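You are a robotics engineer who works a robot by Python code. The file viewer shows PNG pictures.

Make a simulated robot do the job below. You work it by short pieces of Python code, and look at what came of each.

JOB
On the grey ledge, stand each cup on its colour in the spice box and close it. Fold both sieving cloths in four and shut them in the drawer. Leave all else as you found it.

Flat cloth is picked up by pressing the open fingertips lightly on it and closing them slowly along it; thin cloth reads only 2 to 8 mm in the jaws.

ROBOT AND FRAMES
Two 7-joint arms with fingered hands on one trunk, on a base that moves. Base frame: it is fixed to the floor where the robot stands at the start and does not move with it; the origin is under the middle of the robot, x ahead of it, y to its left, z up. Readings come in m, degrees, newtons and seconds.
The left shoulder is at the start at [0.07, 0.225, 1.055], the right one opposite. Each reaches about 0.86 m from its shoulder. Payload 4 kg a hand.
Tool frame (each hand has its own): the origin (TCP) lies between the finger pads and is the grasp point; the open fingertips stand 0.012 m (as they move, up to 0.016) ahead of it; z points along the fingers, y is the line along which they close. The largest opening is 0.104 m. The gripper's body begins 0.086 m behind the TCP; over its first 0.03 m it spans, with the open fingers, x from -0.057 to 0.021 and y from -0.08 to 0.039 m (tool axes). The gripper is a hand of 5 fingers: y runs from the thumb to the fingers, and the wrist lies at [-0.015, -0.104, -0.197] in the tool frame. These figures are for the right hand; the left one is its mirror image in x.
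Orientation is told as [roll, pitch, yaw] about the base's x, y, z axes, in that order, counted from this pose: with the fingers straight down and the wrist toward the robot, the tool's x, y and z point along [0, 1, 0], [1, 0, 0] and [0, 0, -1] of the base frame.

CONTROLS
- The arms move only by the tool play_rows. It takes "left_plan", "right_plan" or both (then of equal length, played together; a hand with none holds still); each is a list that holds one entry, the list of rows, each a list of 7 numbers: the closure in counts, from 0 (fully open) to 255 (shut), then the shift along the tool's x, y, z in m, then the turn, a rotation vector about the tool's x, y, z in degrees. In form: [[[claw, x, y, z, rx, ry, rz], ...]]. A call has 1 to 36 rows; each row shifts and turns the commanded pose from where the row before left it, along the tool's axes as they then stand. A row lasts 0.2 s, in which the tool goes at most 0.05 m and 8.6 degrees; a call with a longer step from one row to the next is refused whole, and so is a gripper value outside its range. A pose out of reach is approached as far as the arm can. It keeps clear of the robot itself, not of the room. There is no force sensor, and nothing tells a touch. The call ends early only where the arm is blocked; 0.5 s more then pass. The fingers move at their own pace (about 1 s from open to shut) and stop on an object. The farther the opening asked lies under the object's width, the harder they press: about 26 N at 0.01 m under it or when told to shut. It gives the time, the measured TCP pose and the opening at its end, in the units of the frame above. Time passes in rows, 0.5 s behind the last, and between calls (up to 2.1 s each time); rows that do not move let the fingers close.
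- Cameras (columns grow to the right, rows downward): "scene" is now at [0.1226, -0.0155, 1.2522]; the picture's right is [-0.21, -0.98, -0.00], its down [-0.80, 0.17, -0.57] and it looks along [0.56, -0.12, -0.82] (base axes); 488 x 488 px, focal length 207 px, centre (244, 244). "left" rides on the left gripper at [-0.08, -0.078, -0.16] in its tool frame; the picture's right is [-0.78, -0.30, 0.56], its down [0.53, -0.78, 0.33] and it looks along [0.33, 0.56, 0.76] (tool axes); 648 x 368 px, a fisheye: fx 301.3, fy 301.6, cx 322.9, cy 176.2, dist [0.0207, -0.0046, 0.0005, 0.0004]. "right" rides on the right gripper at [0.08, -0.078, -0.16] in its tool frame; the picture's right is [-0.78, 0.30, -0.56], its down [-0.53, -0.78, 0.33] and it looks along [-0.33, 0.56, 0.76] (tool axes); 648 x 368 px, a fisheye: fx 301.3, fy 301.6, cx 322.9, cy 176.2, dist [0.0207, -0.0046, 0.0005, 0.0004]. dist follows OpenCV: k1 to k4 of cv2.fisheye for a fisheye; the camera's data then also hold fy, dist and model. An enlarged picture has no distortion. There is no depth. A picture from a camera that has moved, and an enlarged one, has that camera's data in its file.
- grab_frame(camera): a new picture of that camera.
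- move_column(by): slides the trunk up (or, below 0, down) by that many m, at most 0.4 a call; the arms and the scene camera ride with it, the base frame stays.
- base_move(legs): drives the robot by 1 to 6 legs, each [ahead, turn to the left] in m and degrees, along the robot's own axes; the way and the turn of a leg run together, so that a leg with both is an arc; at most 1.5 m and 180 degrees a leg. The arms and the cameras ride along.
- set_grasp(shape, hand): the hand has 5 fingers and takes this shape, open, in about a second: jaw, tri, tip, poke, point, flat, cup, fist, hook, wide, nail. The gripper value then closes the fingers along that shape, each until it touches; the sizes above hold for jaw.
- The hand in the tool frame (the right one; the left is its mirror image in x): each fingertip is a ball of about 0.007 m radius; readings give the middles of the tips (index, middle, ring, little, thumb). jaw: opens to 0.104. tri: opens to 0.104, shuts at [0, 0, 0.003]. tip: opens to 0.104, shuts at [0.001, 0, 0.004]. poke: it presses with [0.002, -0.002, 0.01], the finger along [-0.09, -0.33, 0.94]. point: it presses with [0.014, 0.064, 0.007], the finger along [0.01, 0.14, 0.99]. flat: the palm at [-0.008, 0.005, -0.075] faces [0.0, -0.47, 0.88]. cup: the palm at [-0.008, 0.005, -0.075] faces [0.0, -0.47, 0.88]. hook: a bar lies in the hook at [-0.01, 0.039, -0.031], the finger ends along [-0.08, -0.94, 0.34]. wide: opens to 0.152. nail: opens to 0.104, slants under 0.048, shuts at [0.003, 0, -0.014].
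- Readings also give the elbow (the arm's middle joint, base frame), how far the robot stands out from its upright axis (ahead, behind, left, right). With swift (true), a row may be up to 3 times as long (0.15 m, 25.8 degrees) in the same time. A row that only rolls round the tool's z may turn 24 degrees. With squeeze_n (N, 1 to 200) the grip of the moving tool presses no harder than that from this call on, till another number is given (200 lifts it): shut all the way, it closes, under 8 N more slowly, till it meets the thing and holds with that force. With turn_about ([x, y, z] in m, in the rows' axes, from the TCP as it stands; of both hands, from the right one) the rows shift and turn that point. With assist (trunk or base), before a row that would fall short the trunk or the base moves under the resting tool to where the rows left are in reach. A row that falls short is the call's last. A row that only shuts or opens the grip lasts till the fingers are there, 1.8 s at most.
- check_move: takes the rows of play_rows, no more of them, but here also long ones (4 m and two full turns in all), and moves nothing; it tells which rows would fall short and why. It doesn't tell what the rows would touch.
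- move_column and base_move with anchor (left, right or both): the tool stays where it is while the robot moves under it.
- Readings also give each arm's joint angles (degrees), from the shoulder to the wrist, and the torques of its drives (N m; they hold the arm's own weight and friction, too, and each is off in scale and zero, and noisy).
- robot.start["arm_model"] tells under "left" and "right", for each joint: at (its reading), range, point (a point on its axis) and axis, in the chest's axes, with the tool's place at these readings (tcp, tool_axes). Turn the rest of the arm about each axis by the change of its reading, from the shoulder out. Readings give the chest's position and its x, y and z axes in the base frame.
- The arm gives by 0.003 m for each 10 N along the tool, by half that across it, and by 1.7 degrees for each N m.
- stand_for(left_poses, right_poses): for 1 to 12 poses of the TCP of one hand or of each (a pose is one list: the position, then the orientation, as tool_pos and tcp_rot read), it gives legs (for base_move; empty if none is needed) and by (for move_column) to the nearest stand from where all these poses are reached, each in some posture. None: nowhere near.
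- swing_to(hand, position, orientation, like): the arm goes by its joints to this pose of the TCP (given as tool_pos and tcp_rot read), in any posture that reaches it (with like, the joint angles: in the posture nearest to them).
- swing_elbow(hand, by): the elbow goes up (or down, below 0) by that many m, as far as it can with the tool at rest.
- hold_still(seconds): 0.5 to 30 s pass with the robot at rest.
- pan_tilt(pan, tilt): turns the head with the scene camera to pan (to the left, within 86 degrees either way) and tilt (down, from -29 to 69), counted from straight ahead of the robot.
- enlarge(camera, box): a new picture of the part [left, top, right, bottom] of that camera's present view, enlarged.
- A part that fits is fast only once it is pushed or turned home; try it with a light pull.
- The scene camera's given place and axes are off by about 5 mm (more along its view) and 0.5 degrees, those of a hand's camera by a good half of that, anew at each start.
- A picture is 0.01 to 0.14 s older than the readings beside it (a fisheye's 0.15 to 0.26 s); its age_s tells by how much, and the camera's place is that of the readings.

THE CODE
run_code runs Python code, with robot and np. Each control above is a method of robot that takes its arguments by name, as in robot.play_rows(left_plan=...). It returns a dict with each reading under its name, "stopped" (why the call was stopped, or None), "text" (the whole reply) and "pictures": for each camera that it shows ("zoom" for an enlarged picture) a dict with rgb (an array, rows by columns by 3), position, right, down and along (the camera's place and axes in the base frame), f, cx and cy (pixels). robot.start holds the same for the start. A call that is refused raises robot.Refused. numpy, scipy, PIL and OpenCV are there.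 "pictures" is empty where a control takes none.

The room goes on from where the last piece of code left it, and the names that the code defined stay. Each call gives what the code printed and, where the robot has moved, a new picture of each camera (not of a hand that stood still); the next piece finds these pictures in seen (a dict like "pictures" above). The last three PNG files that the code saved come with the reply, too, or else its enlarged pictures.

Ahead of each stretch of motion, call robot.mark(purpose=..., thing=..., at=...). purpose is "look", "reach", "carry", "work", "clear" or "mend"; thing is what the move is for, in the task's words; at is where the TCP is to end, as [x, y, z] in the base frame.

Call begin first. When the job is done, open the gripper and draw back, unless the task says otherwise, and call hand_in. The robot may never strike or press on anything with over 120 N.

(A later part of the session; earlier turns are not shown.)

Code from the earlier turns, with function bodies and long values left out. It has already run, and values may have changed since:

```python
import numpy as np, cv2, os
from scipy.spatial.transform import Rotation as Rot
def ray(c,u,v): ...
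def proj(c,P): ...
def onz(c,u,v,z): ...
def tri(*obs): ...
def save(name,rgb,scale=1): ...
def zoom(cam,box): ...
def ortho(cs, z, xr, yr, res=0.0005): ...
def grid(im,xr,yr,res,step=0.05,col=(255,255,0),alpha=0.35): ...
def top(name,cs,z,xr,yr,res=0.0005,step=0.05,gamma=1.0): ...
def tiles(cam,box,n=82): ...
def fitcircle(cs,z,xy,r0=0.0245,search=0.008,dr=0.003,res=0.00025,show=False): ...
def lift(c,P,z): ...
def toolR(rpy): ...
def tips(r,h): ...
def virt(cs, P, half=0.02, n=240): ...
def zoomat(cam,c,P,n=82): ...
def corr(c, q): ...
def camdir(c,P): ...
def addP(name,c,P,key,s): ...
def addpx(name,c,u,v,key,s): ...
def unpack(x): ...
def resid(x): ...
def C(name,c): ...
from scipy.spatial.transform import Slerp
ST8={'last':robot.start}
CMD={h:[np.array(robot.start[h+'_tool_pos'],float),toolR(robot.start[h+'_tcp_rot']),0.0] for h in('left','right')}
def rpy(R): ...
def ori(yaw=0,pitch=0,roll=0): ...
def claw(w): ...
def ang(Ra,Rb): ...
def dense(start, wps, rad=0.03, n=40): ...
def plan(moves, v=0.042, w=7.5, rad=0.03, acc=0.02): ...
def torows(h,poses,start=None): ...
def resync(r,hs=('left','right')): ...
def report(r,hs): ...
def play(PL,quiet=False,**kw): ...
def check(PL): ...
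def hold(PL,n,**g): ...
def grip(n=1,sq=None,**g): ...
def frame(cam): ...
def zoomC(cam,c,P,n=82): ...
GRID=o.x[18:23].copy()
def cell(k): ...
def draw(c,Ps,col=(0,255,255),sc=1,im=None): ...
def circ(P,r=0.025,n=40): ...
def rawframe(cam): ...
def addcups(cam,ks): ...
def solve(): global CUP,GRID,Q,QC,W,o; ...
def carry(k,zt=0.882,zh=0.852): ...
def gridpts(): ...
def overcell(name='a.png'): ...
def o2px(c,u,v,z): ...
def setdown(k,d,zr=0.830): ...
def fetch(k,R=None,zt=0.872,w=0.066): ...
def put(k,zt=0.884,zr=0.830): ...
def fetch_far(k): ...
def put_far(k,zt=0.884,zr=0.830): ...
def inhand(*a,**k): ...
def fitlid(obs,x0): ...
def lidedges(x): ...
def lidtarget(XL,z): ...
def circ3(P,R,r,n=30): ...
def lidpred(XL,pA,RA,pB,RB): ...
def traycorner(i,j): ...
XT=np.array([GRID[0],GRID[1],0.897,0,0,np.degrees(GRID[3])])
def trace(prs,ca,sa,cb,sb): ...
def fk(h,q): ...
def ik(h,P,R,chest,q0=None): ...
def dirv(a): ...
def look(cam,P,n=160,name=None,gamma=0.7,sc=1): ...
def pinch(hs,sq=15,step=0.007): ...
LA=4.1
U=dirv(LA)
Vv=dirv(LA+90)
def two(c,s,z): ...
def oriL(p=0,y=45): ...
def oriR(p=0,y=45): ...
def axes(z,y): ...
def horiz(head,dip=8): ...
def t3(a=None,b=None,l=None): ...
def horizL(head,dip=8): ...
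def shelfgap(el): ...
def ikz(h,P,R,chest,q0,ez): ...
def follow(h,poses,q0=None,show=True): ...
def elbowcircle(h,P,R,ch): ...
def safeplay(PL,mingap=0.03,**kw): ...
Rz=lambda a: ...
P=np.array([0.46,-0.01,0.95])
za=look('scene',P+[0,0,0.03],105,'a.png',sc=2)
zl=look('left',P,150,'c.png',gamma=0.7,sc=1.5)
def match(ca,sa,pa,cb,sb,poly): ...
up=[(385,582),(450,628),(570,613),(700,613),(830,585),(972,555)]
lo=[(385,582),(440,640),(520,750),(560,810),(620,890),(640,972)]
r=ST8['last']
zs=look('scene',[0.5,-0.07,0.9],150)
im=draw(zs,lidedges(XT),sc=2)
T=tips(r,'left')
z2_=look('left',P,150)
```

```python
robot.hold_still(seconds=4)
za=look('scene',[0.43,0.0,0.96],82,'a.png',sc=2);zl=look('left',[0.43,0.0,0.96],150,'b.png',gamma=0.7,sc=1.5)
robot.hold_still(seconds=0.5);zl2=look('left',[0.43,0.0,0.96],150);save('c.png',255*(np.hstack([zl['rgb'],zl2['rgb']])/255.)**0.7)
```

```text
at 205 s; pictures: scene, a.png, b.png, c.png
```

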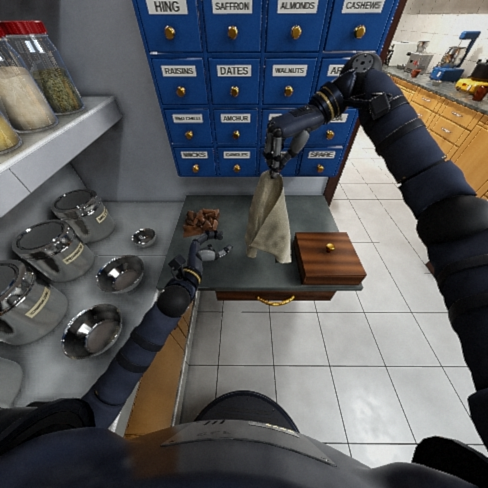

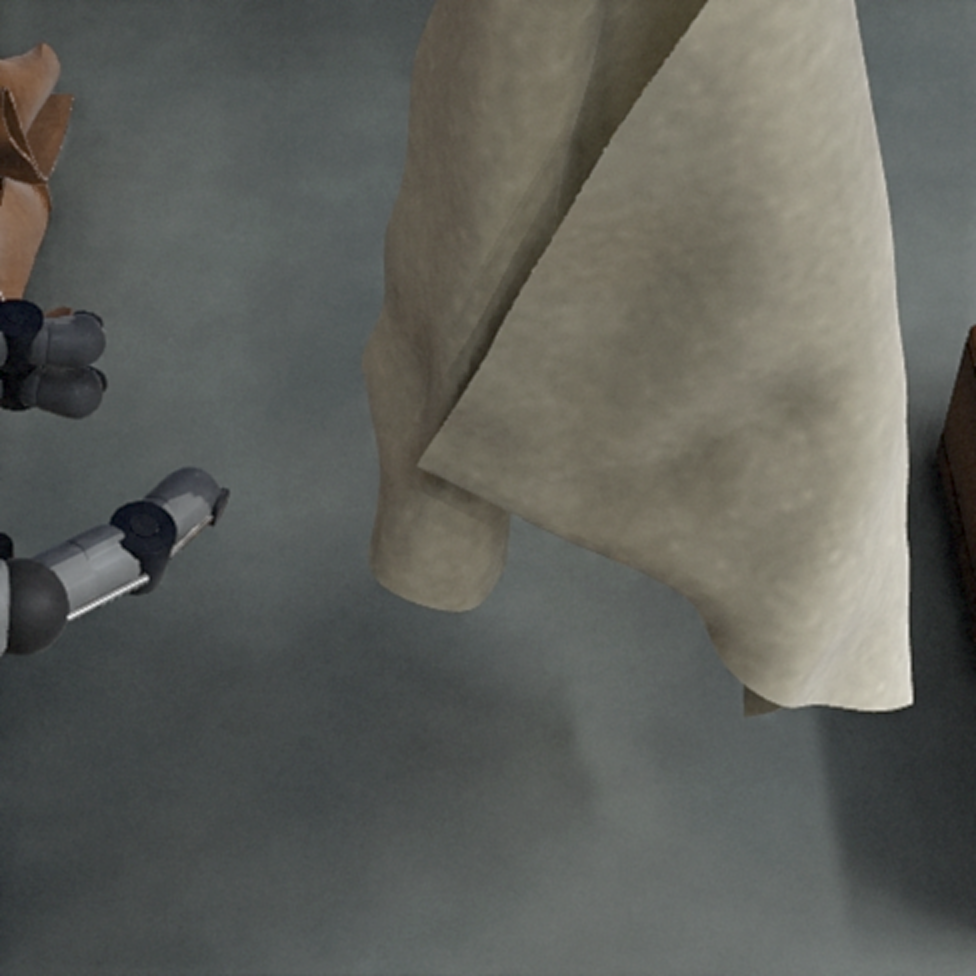

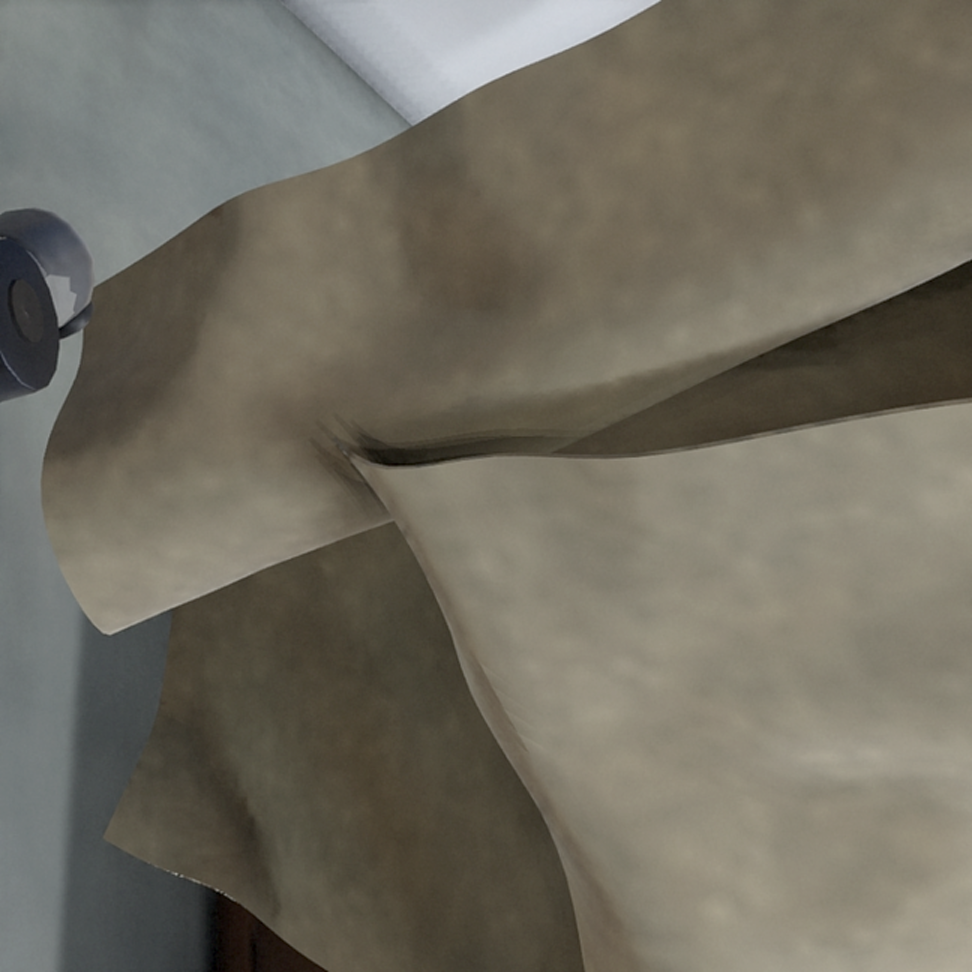

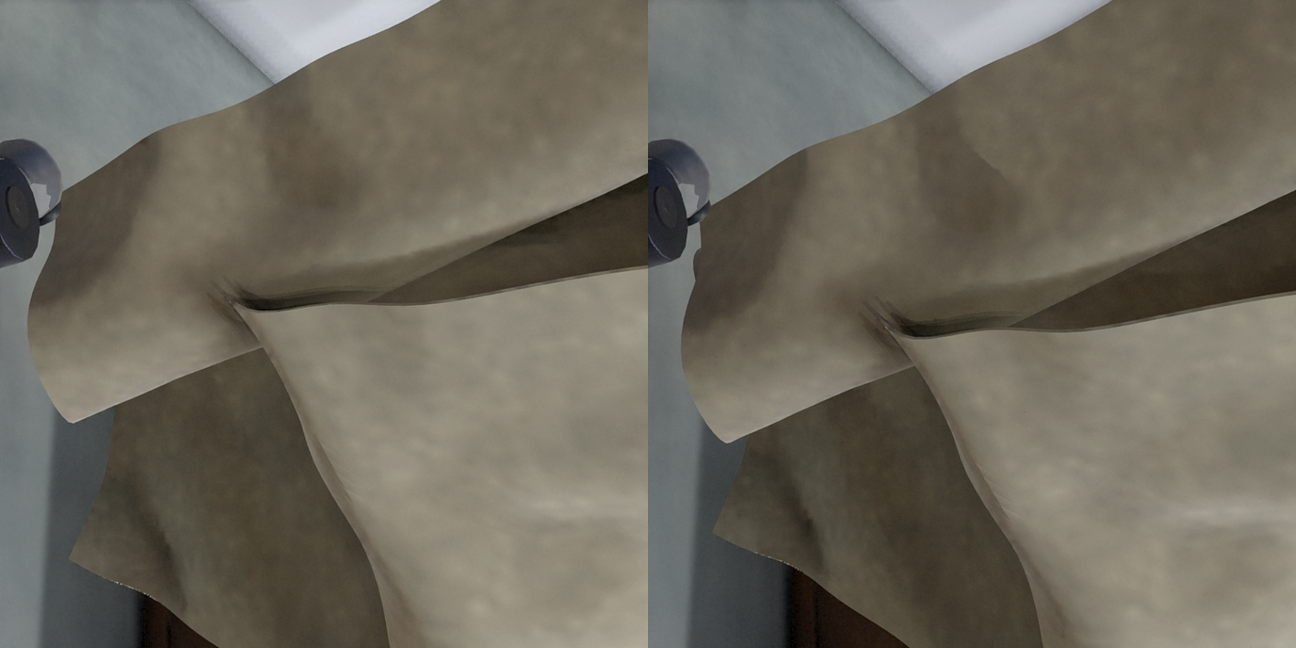

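```python
At=t3((419,465),None,(352,455))
up=[(352,455),(385,466),(480,457),(620,457),(760,435),(972,402)];lo=[(352,455),(395,520),(440,600),(470,690),(530,790),(560,850),(585,972)]
for p_ in ((440,436),(465,398),(490,350),(520,290)): match(za,2,p_,zl,1.5,up)
for p_ in ((470,490),(520,518),(600,550),(690,595)): match(za,2,p_,zl,1.5,lo)
print('C fold bottom');
for p_ in ((372,570),(410,603),(460,611),(500,580)): match(za,2,p_,zl,1.5,[(95,290),(75,380),(45,460),(55,550),(85,610),(108,634),(200,595)])
print('B',t3((744,715),None,(104,836)))
```

```text
[0.4292 0.0198 0.9688] [0.0001, 0.0001]
(440, 436) [0.4259 0.0148 0.9832] 0.0 [467. 458.]
(465, 398) [0.4225 0.0092 1.0003] 0.0 [615. 457.]
(490, 350) [0.4221 0.0041 1.017 ] 0.0 [767. 434.]
(520, 290) [ 0.4219 -0.0019  1.0363] 0.0001 [957. 404.]
(470, 490) [0.422  0.007  0.9689] 0.0 [417. 559.]
(520, 518) [ 0.417  -0.0054  0.9655] 0.0001 [459. 656.]
(600, 550) [ 0.412  -0.025   0.9612] 0.0 [528. 787.]
(690, 595) [ 0.4075 -0.0475  0.9519] 0.0001 [576. 930.]
C fold bottom
(372, 570) [0.4343 0.0316 0.9214] 0.0 [ 49. 497.]
(410, 603) [0.4265 0.0211 0.9185] 0.0 [ 76. 591.]
(460, 611) [0.4295 0.0082 0.9127] 0.0 [108. 634.]
(500, 580) [ 0.439  -0.0018  0.9149] 0.0 [165. 610.]
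[ 0.4637 -0.0758  0.8296] [0.0001, 0.0001]
B [ 0.4637 -0.0758  0.8296]
at 205 s; pictures: none, as the robot has not moved
```

```python
RLh=horizL(-88,5);yt=RLh[:,1];zt_=RLh[:,2]
E1=np.array([0.4185,-0.004,1.014])-0.011*yt;E2=np.array([0.420,0.005,0.983])-0.008*yt
robot.mark(purpose='reach',thing='beige sieving cloth',at=E2.tolist())
PL=plan({'left':[(E1-0.05*zt_,RLh,claw(0.036),0.03),(E1,None,None,0.012),(E2,None,None,0.01)]},rad=0.008,acc=0.01)
r=safeplay(PL);robot.hold_still(seconds=1)
za=look('scene',E2,82,'a.png',sc=2);zl=look('left',E2,150,'b.png',gamma=0.7,sc=1.5);zb=look('right',E2,110,'c.png')
```

```text
elbow gap predicted 0.060, worst posture -0.012, end elbow [0.11 0.44 0.99] [ 30.  44. -56. 111.  20.  -6. 115.]
  left pos [0.4118 0.0056 0.9819] rot [-84.9, 0.0, 2.1] err mm [-0.2  0.9 -1.1] w 0.0363 t 209.0
  left elbow [0.104, 0.44, 0.99] gap 0.108
at 212 s; pictures: scene, left, a.png, b.png, c.png
```

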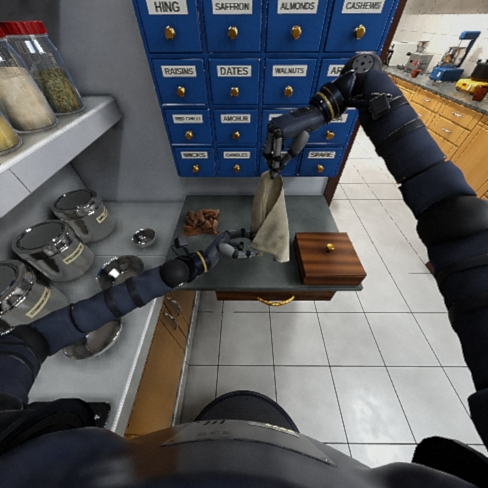

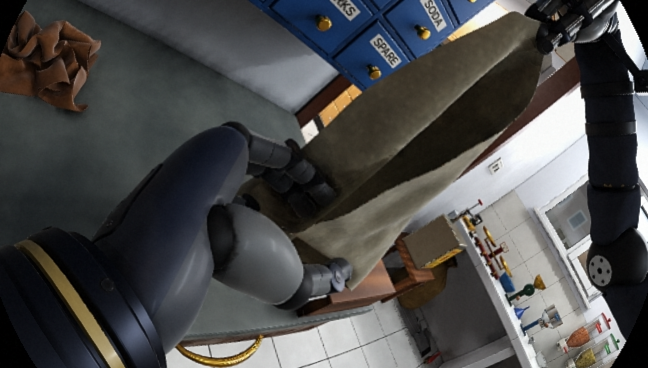

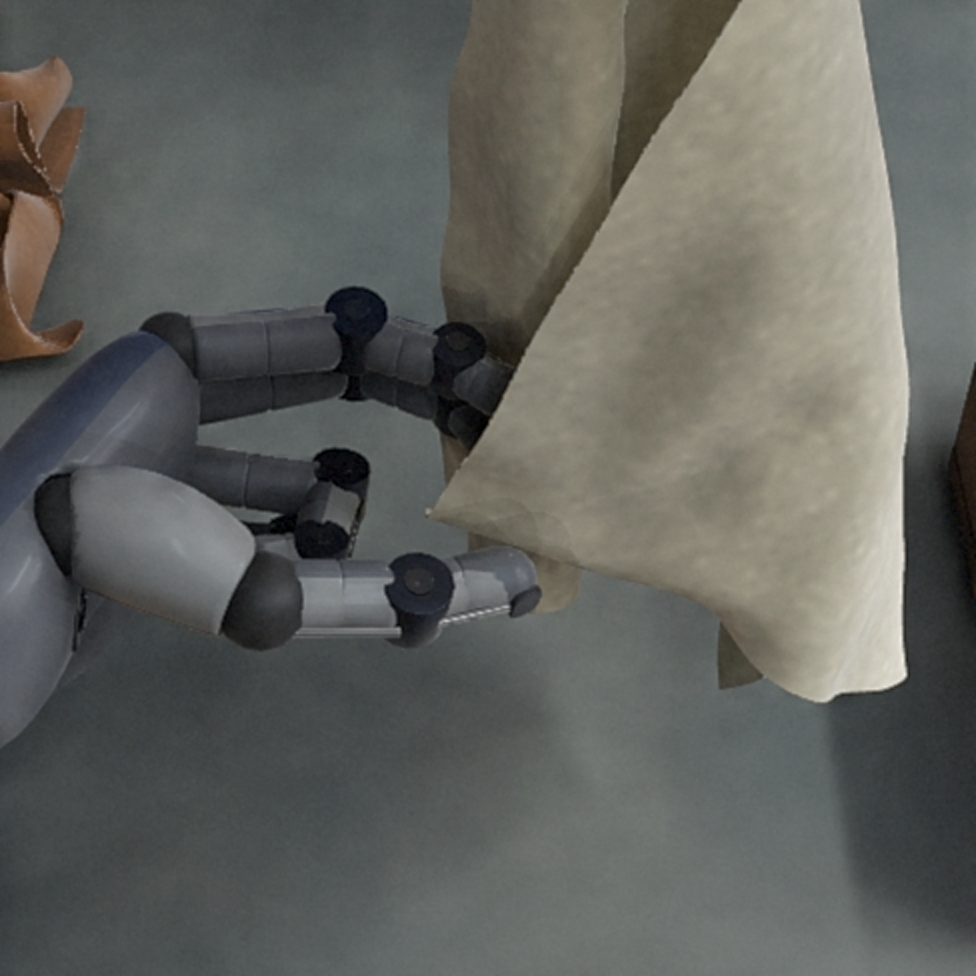

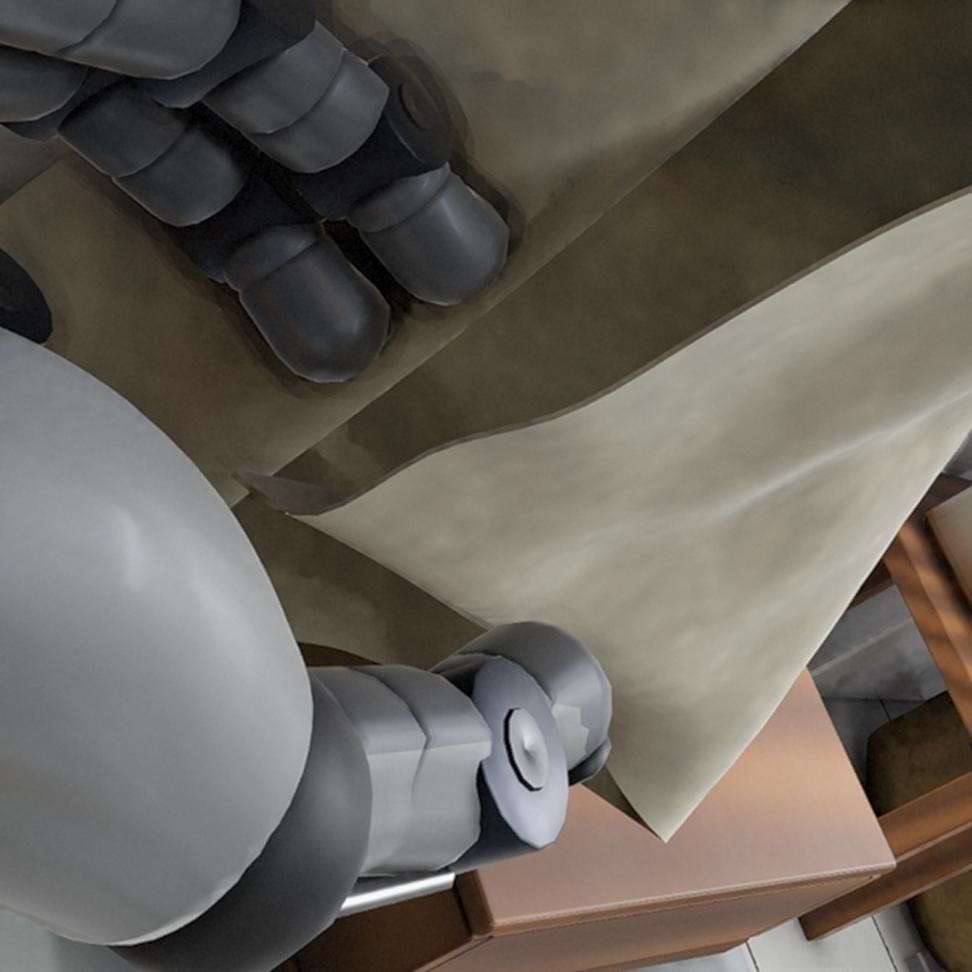

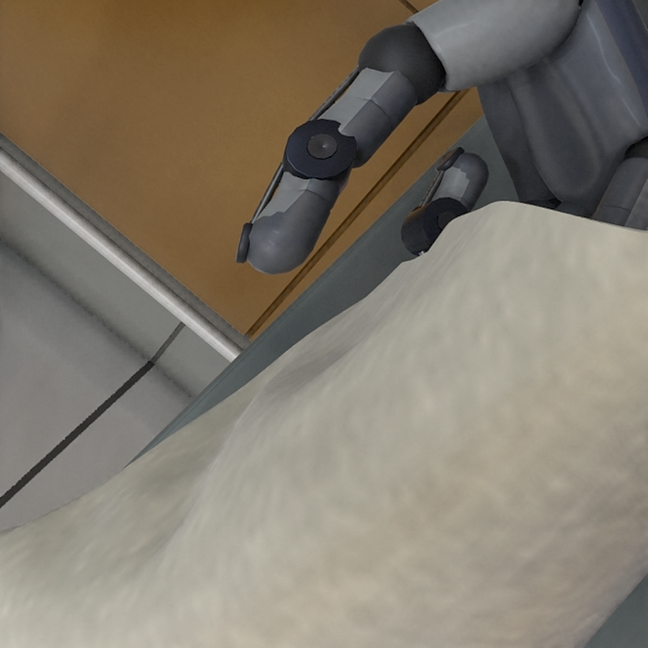

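```python
p,R,_=CMD['left'];p2=p+0.002*yt+[0,0,0.001]
r=play({'left':[(p2,R,claw(w)) for w in (0.027,0.018,0.009,0.0)]},squeeze_n=11);print(r['left_fingertips'])
look('left',p2,130,'a.png')
pl,Rl0,_=CMD['left'];pr,Rr0,_=CMD['right']
RLf=toolR([-22,-28,-10]);RRf=toolR([10,-20,22])
sl=Slerp([0,1],Rot.from_matrix([Rl0,RLf]));sr=Slerp([0,1],Rot.from_matrix([Rr0,RRf]))
c0=(pl+pr)/2;c1=np.array([0.45,0.04,1.065]);d0=(pl-pr);L0_=np.linalg.norm(d0);d0/=L0_;print(L0_)
WL=[];WR=[]
for s in (0.25,0.5,0.75,1.0):
    d=(1-s)*d0+s*Vv;d/=np.linalg.norm(d);c=c0+(c1-c0)*s;L=L0_+(0.212-L0_)*s
    WL.append((c+d*L/2,sl(s).as_matrix(),None,0.028));WR.append((c-d*L/2,sr(s).as_matrix(),None,0.028))
PL=plan({'left':WL,'right':WR},rad=0.04,acc=0.008,w=6.5)
_=follow('left',PL['left'][::3]+PL['left'][-1:]);check(PL)
```

```text
left pos [0.4144 0.0058 0.9833] rot [-84.9, 0.0, 2.1] err mm [ 0.4  1.  -0.7] w 0.0 t 215.0
[[-0.0089, 0.0069, 0.004], [0.0096, 0.0028, 0.004], [0.0256, -0.0076, -0.0564], [0.0356, -0.0078, -0.0627], [0.0001, -0.009, 0.0035]]
0.2043087120226499
[0.414 0.008 0.984] [ 31.  44. -56. 111.  23.  -7. 112.] [0.11 0.44 1.  ] gap 0.102 err 0.0
[0.416 0.031 0.987] [ 34.  49. -58. 114.  22. -10. 110.] [0.11 0.46 1.02] gap 0.069 err 0.0
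[0.419 0.058 0.994] [ 40.  55. -61. 117.  23. -14. 106.] [0.11 0.49 1.05] gap 0.032 err 0.0
[0.423 0.085 1.006] [ 47.  61. -65. 120.  25. -18. 101.] [0.11 0.5  1.09] gap -0.006 err 0.0
[0.428 0.108 1.022] [ 55.  64. -69. 123.  29. -23.  94.] [0.11 0.51 1.12] gap -0.036 err 0.0
[0.434 0.127 1.041] [ 62.  67. -71. 125.  33. -29.  85.] [0.1  0.52 1.14] gap -0.058 err 0.0
[0.439 0.139 1.056] [ 67.  67. -72. 127.  34. -36.  79.] [0.11 0.52 1.15] gap -0.065 err 0.0
[0.442 0.146 1.065] [ 69.  67. -73. 128.  34. -40.  75.] [0.11 0.52 1.16] gap -0.065 err 0.0
[0.442 0.146 1.065] [ 69.  67. -73. 128.  34. -40.  75.] [0.11 0.52 1.16] gap -0.065 err 0.0
22 rows: every row is in reach
left fingertips at the last pose, as now bent (base frame): [[0.441, 0.137, 1.065], [0.448, 0.151, 1.058], [0.424, 0.196, 1.101], [0.424, 0.209, 1.102], [0.438, 0.146, 1.058]]
right fingertips at the last pose, as now bent (base frame): [[0.455, -0.052, 1.063], [0.453, -0.077, 1.061], [0.448, -0.107, 1.12], [0.451, -0.119, 1.122], [0.459, -0.063, 1.065]]
at 216 s; pictures: scene, left, a.png
```

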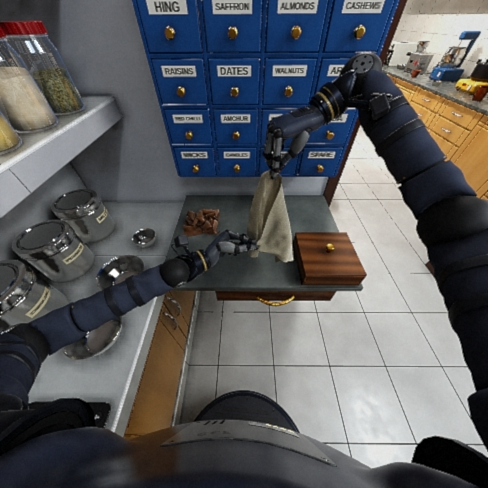

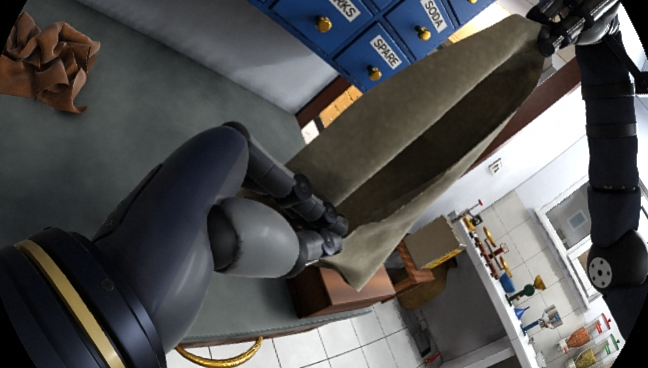

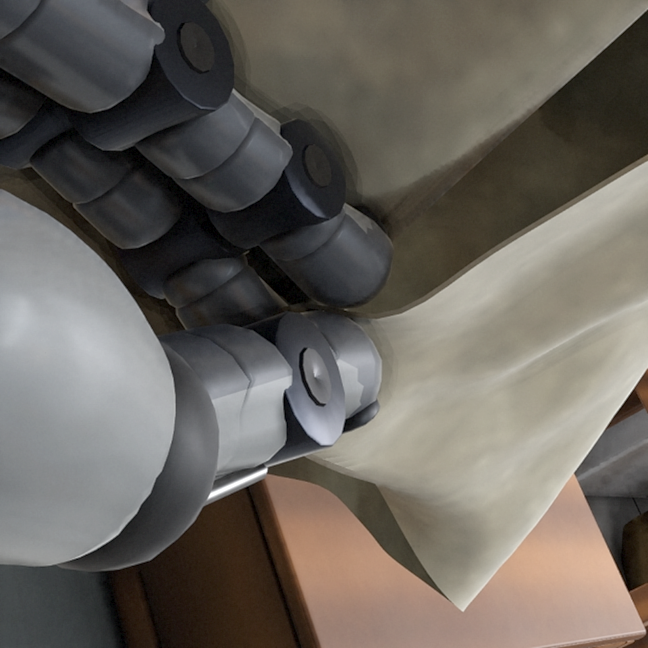

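```python
r=ST8['last'];ch=np.array(r['chest position'])
for ez in (0.95,0.92,0.90):
    q,e,el=ikz('left',CMD['left'][0],CMD['left'][1],ch,r['left_joint angles'],ez);print(ez,np.round(q),round(e,1),el)
    out=follow('left',PL['left'],q0=q,show=False);print('   min gap',round(min(shelfgap(el) for _,el in out),3),'end',np.round(out[-1][0]),out[-1][1])
```

```text
0.95 [ 20.  36. -41. 111.  63. -15.  65.] 0.0 [0.0771 0.4093 0.95  ]
   min gap 0.023 end [ 39.  56. -36. 128.  41. -51.  54.] [0.1062 0.4912 1.0613]
0.92 [ 13.  29. -30. 111.  68. -24.  52.] 0.0 [0.0547 0.3738 0.92  ]
   min gap 0.063 end [ 33.  49. -27. 128.  42. -56.  46.] [0.1053 0.4697 1.0261]
0.9 [  9.  21. -23. 111.  69. -32.  46.] 0.0 [0.0388 0.3382 0.9   ]
   min gap 0.095 end [ 29.  44. -21. 128.  42. -61.  41.] [0.1053 0.4486 1.0001]
at 216 s; pictures: none, as the robot has not moved
```

```python
robot.mark(purpose='work',thing='beige sieving cloth',at=WL[-1][0].tolist())
r=robot.swing_elbow(hand='left',by=-0.095);ST8['last']=r;print(r['stopped'],r['left_elbow'],r['left_joint angles'],r['left_tool_pos'],r['left_fingertips'])
assert r['stopped'] is None
r=safeplay(PL,mingap=0.05);print(r['left_fingertips'],r['right_fingertips'],r['right_joint angles'],r['left_joint angles'])
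za=look('scene',[0.445,0.04,0.96],170,'a.png',sc=2)
```

```text
None [0.04, 0.342, 0.901] [9.5, 22.1, -23.0, 110.7, 69.0, -31.1, 46.3] [0.4141, 0.0053, 0.9838] [[-0.0082, -0.0021, 0.0019], [0.0071, 0.0014, 0.0045], [0.0248, -0.0042, -0.0655], [0.0371, -0.0058, -0.0703], [0.0016, -0.0073, 0.0034]]
elbow gap predicted 0.093, worst posture -0.065, end elbow [0.11 0.45 1.  ] [ 30.  44. -21. 128.  42. -60.  41.]
  left pos [0.4427 0.1463 1.0645] rot [-22.4, -27.9, -10.0] err mm [ 0.3  0.6 -0.5] w 0.0 t 223.3
  right pos [ 0.4586 -0.0638  1.0644] rot [9.7, -20.0, 22.0] err mm [ 1.   1.9 -0.6] w 0.0 t 223.3
  left elbow [0.104, 0.451, 1.002] gap 0.092
[[-0.0078, -0.0031, 0.0019], [0.0071, 0.0014, 0.0045], [0.0248, -0.0042, -0.0655], [0.0371, -0.0058, -0.0703], [0.0024, -0.0069, 0.0043]] [[0.0115, 0.0012, 0.0043], [-0.0096, -0.0112, -0.0021], [-0.0249, -0.0053, -0.0656], [-0.0363, -0.0058, -0.0714], [0.0015, 0.001, 0.0009]] [67.8, 43.9, -62.2, 119.2, 44.7, -62.5, 53.2] [29.3, 44.6, -20.8, 127.6, 42.7, -59.7, 40.9]
at 224 s; pictures: scene, right, left, a.png
```

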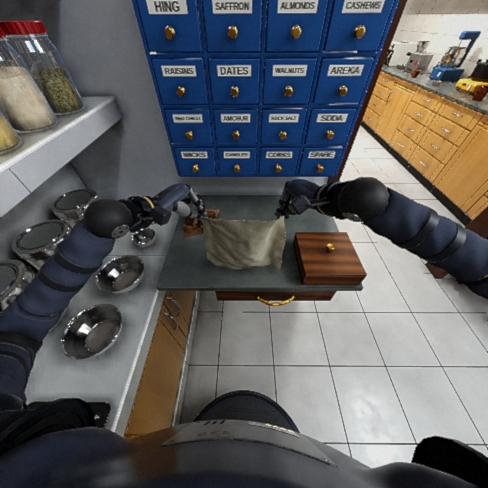

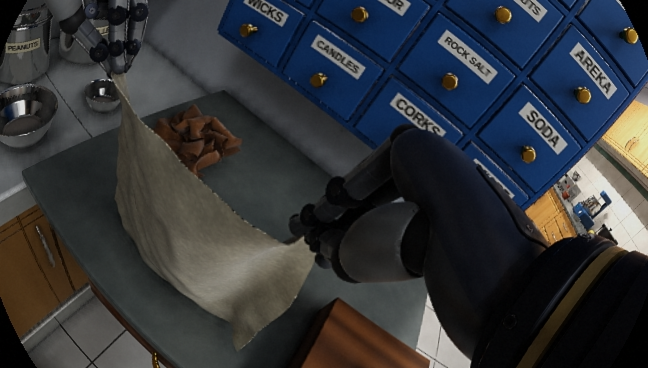

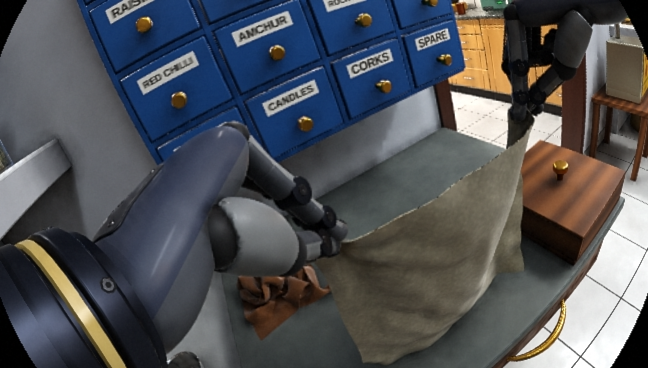

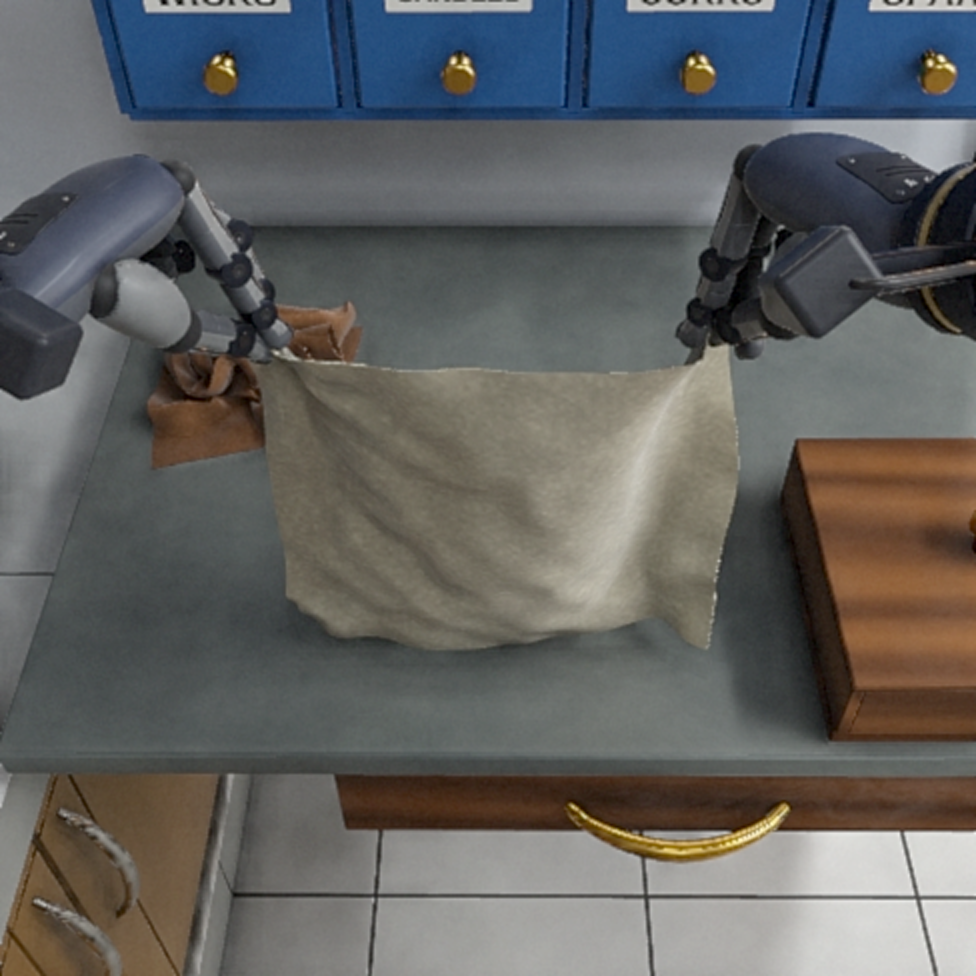

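```python
za=look('scene',[0.445,0.04,0.96],170);Rx=frame('right');Lx=frame('left')
save('a.png',255*(za['rgb']/255.)**0.7,2);save('b.png',255*(np.vstack([Rx['rgb'],Lx['rgb']])/255.)**0.7,1.5)
print(tri((za,354,324.5),(Rx,238,350),(Lx,523,270)));print(tri((za,143.5,298),(Lx,364,362)))
def uv(P): P=np.asarray(P);return np.array([P[:2]@U[:2],P[:2]@Vv[:2]])
def xy(u,v,z=0): return U*u+Vv*v+np.array([0,0,z])
print('front edge u',uv([0.394,0,0]),'box',uv(GRID[:3]),'hands',uv(CMD['left'][0]),uv(CMD['right'][0]),'brown',uv([0.6087,0.3064]),uv([0.6445,0.1546]))
```

```text
(array([ 0.4631, -0.0909,  0.8067]), [0.0015, 0.0015, 0.0025])
(array([0.4653, 0.1686, 0.8342]), [0.0015, 0.0015])
front edge u [ 0.393  -0.0282] box [ 0.502  -0.2928] hands [0.4517 0.1137] [ 0.4517 -0.0983] brown [0.629  0.2621] [0.6539 0.1081]
at 225 s; pictures: a.png, b.png
```

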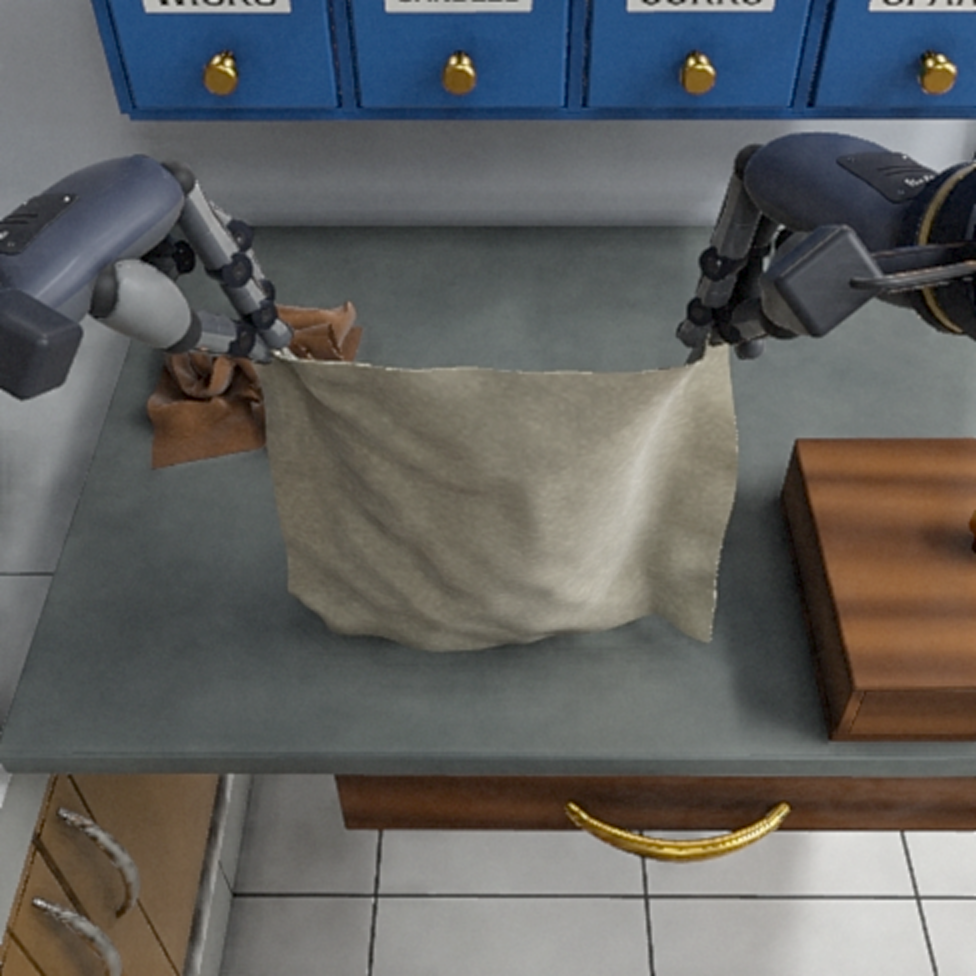

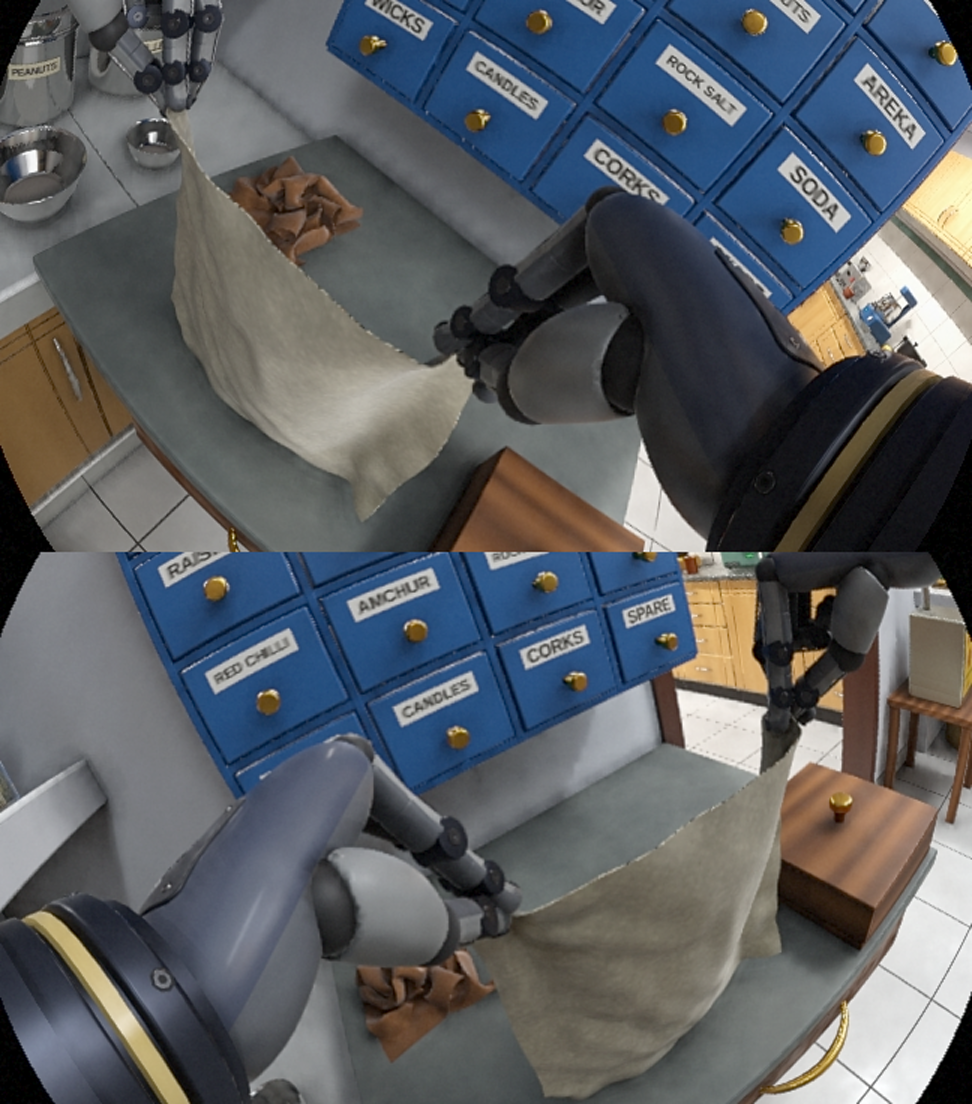

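```python
def pair(u,z,vc,s,RL_,RR_,v=0.03):
    return (xy(u,vc+s/2,z),RL_,None,v),(xy(u,vc-s/2,z),RR_,None,v)
def pairs(lst): 
    a=[pair(*x) for x in lst];return {'left':[x[0] for x in a],'right':[x[1] for x in a]}
RLa=toolR([-18,-18,-15]);RRa=toolR([10,-14,25])
RLb=toolR([-15,-12,-12]);RRb=toolR([10,-12,20])
VC=0.005;SP=0.224
mv=pairs([(0.365,1.06,VC,0.22,RLa,RRa,0.025),(0.355,0.985,VC,SP,RLa,RRa,0.025),(0.43,0.93,VC,SP,RLb,RRb,0.022),(0.555,0.895,VC,SP,RLb,RRb,0.022)])
PL=plan(mv,rad=0.035,acc=0.008)
_=follow('left',PL['left'][::3]+PL['left'][-1:]);check(PL)
```

```text
[0.431 0.145 1.064] [ 29.  45. -21. 130.  43. -62.  42.] [0.1  0.45 1.01] gap 0.088 err 0.0
[0.365 0.142 1.053] [ 30.  50. -21. 139.  49. -72.  46.] [0.09 0.47 1.02] gap 0.065 err 0.0
[0.355 0.143 0.986] [ 16.  51. -22. 138.  40. -62.  44.] [0.05 0.48 1.  ] gap 0.081 err 0.0
[0.403 0.146 0.944] [ 22.  45. -28. 127.  37. -64.  40.] [0.08 0.45 0.99] gap 0.106 err 0.0
[0.461 0.15  0.919] [ 28.  40. -32. 113.  38. -61.  34.] [0.11 0.43 0.98] gap 0.122 err 0.0
[0.523 0.155 0.901] [ 34.  35. -34.  98.  42. -57.  26.] [0.14 0.4  0.98] gap 0.135 err 0.0
[0.545 0.156 0.895] [ 37.  33. -35.  92.  43. -55.  23.] [0.15 0.39 0.99] gap 0.139 err 0.0
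18 rows: every row is in reach
left fingertips at the last pose, as now bent (base frame): [[0.541, 0.15, 0.894], [0.55, 0.162, 0.888], [0.538, 0.201, 0.949], [0.539, 0.214, 0.95], [0.54, 0.159, 0.888]]
right fingertips at the last pose, as now bent (base frame): [[0.559, -0.053, 0.893], [0.555, -0.079, 0.893], [0.558, -0.105, 0.953], [0.561, -0.118, 0.956], [0.563, -0.064, 0.894]]
at 225 s; pictures: scene
```

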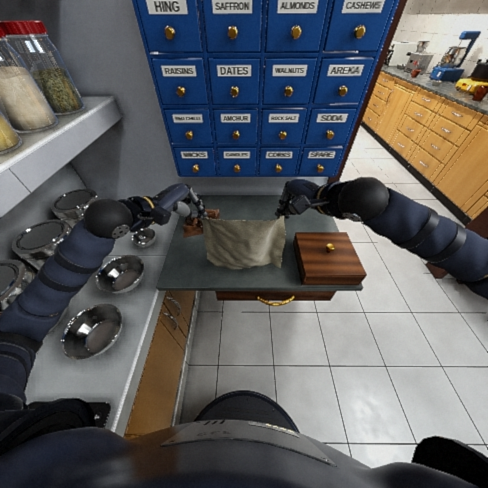

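```python
robot.mark(purpose='work',thing='beige sieving cloth',at=xy(0.555,VC-SP/2,0.895).tolist())
r=safeplay(plan(pairs([(0.358,1.068,VC,0.22,RLa,RRa,0.02)]),acc=0.006),mingap=0.04)
r=safeplay(plan(pairs([(0.353,0.99,VC,SP,RLa,RRa,0.025),(0.43,0.93,VC,SP,RLb,RRb,0.022),(0.555,0.895,VC,SP,RLb,RRb,0.022)]),rad=0.03,acc=0.008),mingap=0.04)
print(r['left_fingertips'],r['right_fingertips'])
def topuv(name,cs,z,ur,vr,res=0.0005,step=0.02,gamma=0.7):
    # top-down view in ledge axes (u up, v to the left)
    Rm=Rz(-LA);cs2=[]
    for c in cs:
        d=dict(c)
        for k in ('position','right','down','along'): d[k]=Rm@np.array(c[k])
        cs2.append(d)
    return top(name,cs2,z,ur,vr,res,step,gamma)
za=look('scene',xy(0.48,0,0.82),120,'a.png',sc=2)
topuv('b.png',[za],0.787,(0.34,0.64),(-0.2,0.2),0.0004);
```

```text
elbow gap predicted 0.057, worst posture -0.065, end elbow [0.1  0.48 1.03] [ 31.  51. -20. 142.  52. -76.  48.]
  left pos [0.3494 0.1412 1.0668] rot [-18.2, -17.9, -14.9] err mm [ 0.5  0.9 -1.2] w 0.0 t 226.8
  right pos [ 0.3651 -0.0778  1.0679] rot [10.1, -13.8, 25.3] err mm [ 0.5  1.3 -0.1] w 0.0 t 226.8
  left elbow [0.096, 0.477, 1.03] gap 0.057
elbow gap predicted 0.061, worst posture -0.065, end elbow [0.15 0.39 0.99] [ 37.  33. -35.  92.  43. -55.  23.]
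  left pos [0.5461 0.157  0.8943] rot [-15.2, -11.9, -12.1] err mm [ 0.9  0.6 -0.7] w 0.0 t 230.5
  right pos [ 0.5616 -0.0652  0.8951] rot [9.9, -11.8, 20.3] err mm [0.4 1.8 0.1] w 0.0 t 230.5
  left elbow [0.155, 0.393, 0.985] gap 0.140
[[-0.0086, -0.0019, 0.0023], [0.0071, 0.0014, 0.0045], [0.0248, -0.0042, -0.0655], [0.0371, -0.0058, -0.0703], [0.0009, -0.0058, 0.0043]] [[0.0115, 0.0012, 0.0043], [-0.0096, -0.0112, -0.0021], [-0.0249, -0.0053, -0.0656], [-0.0363, -0.0058, -0.0714], [0.0015, 0.001, 0.0009]]
at 231 s; pictures: scene, right, left, a.png, b.png
```

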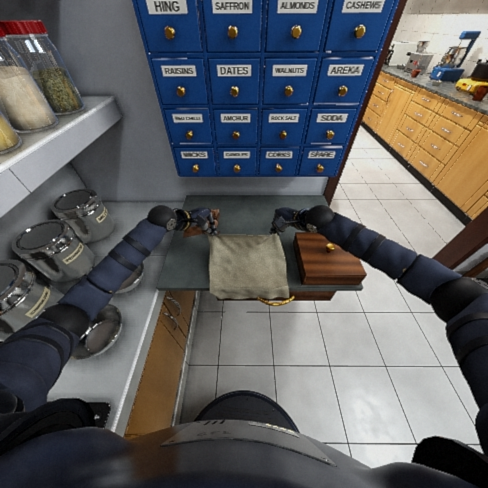

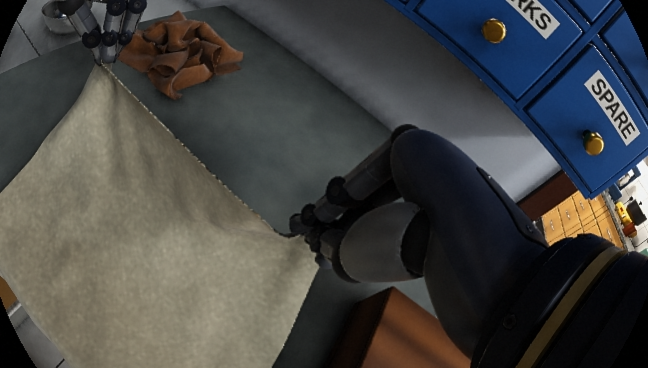

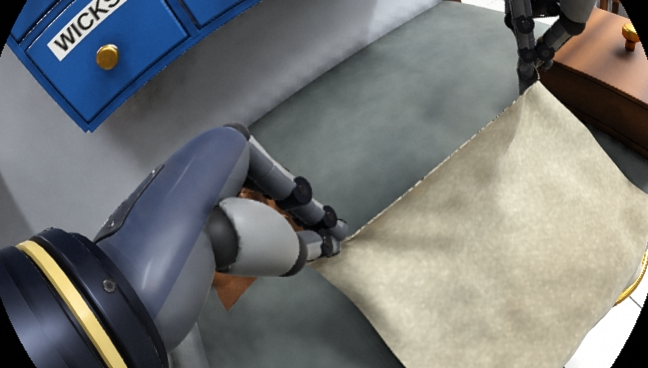

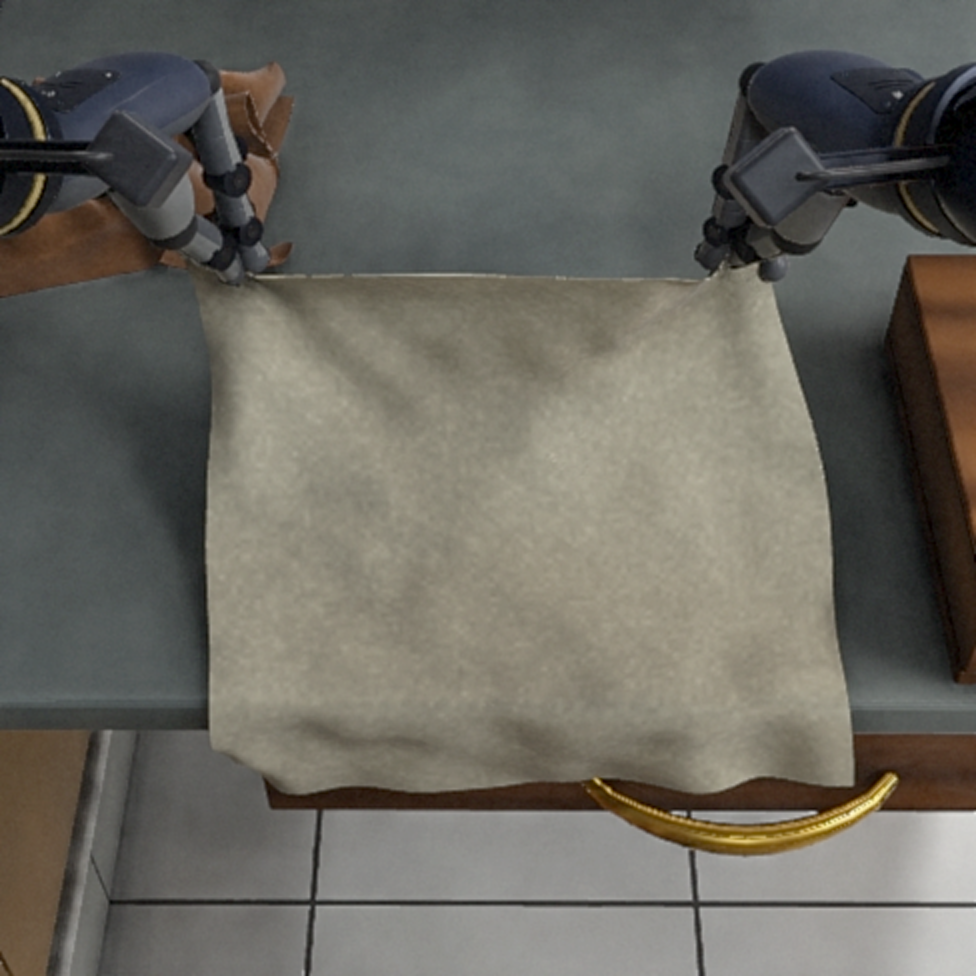

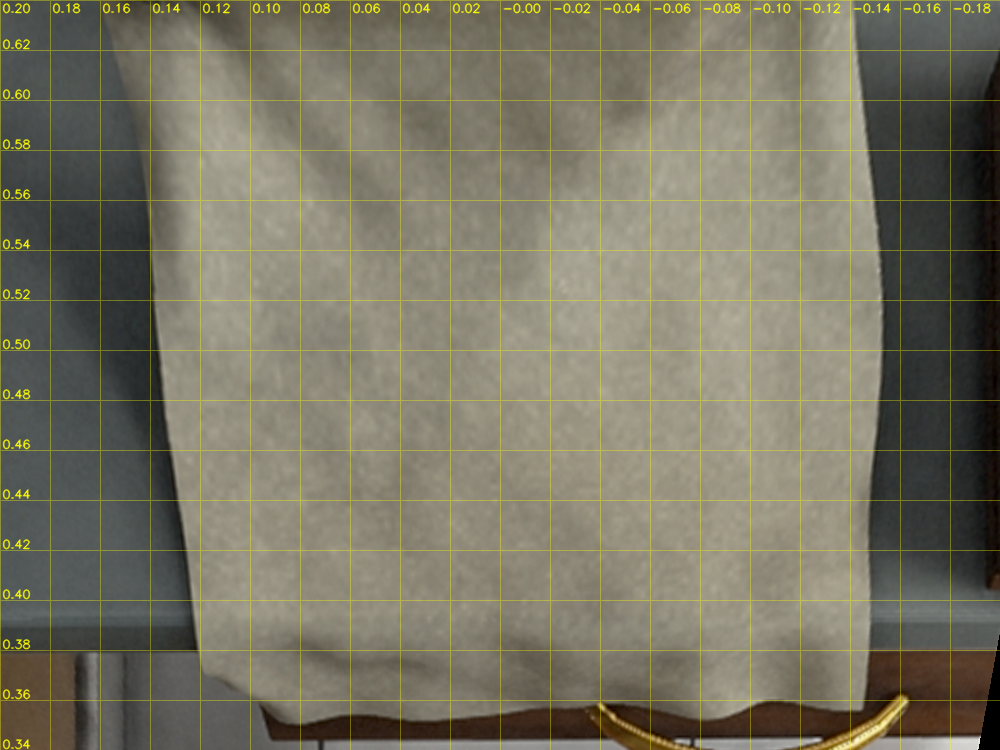

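```python
robot.mark(purpose='work',thing='beige sieving cloth',at=xy(0.62,VC-SP/2,0.895).tolist())
r=safeplay(plan(pairs([(0.622,0.897,VC+0.004,SP,RLb,RRb,0.016)]),acc=0.008))
za=look('scene',xy(0.49,0,0.82),120,'a.png',sc=2)
topuv('b.png',[za],0.787,(0.34,0.64),(-0.2,0.2),0.0004);
zc=look('scene',xy(0.42,0.1,0.79),82,'c.png',sc=1.5)
```

```text
elbow gap predicted 0.141, worst posture 0.013, end elbow [0.2  0.36 1.01] [ 46.  27. -36.  73.  49. -51.  13.]
  left pos [0.6127 0.1652 0.8962] rot [-15.2, -11.9, -12.1] err mm [ 0.9  0.  -0.8] w 0.0 t 232.7
  right pos [ 0.6277 -0.0561  0.897 ] rot [9.9, -11.8, 20.2] err mm [-0.1  2.2  0. ] w 0.0 t 232.7
  left elbow [0.2, 0.362, 1.007] gap 0.148
at 233 s; pictures: scene, right, left, a.png, b.png, c.png
```

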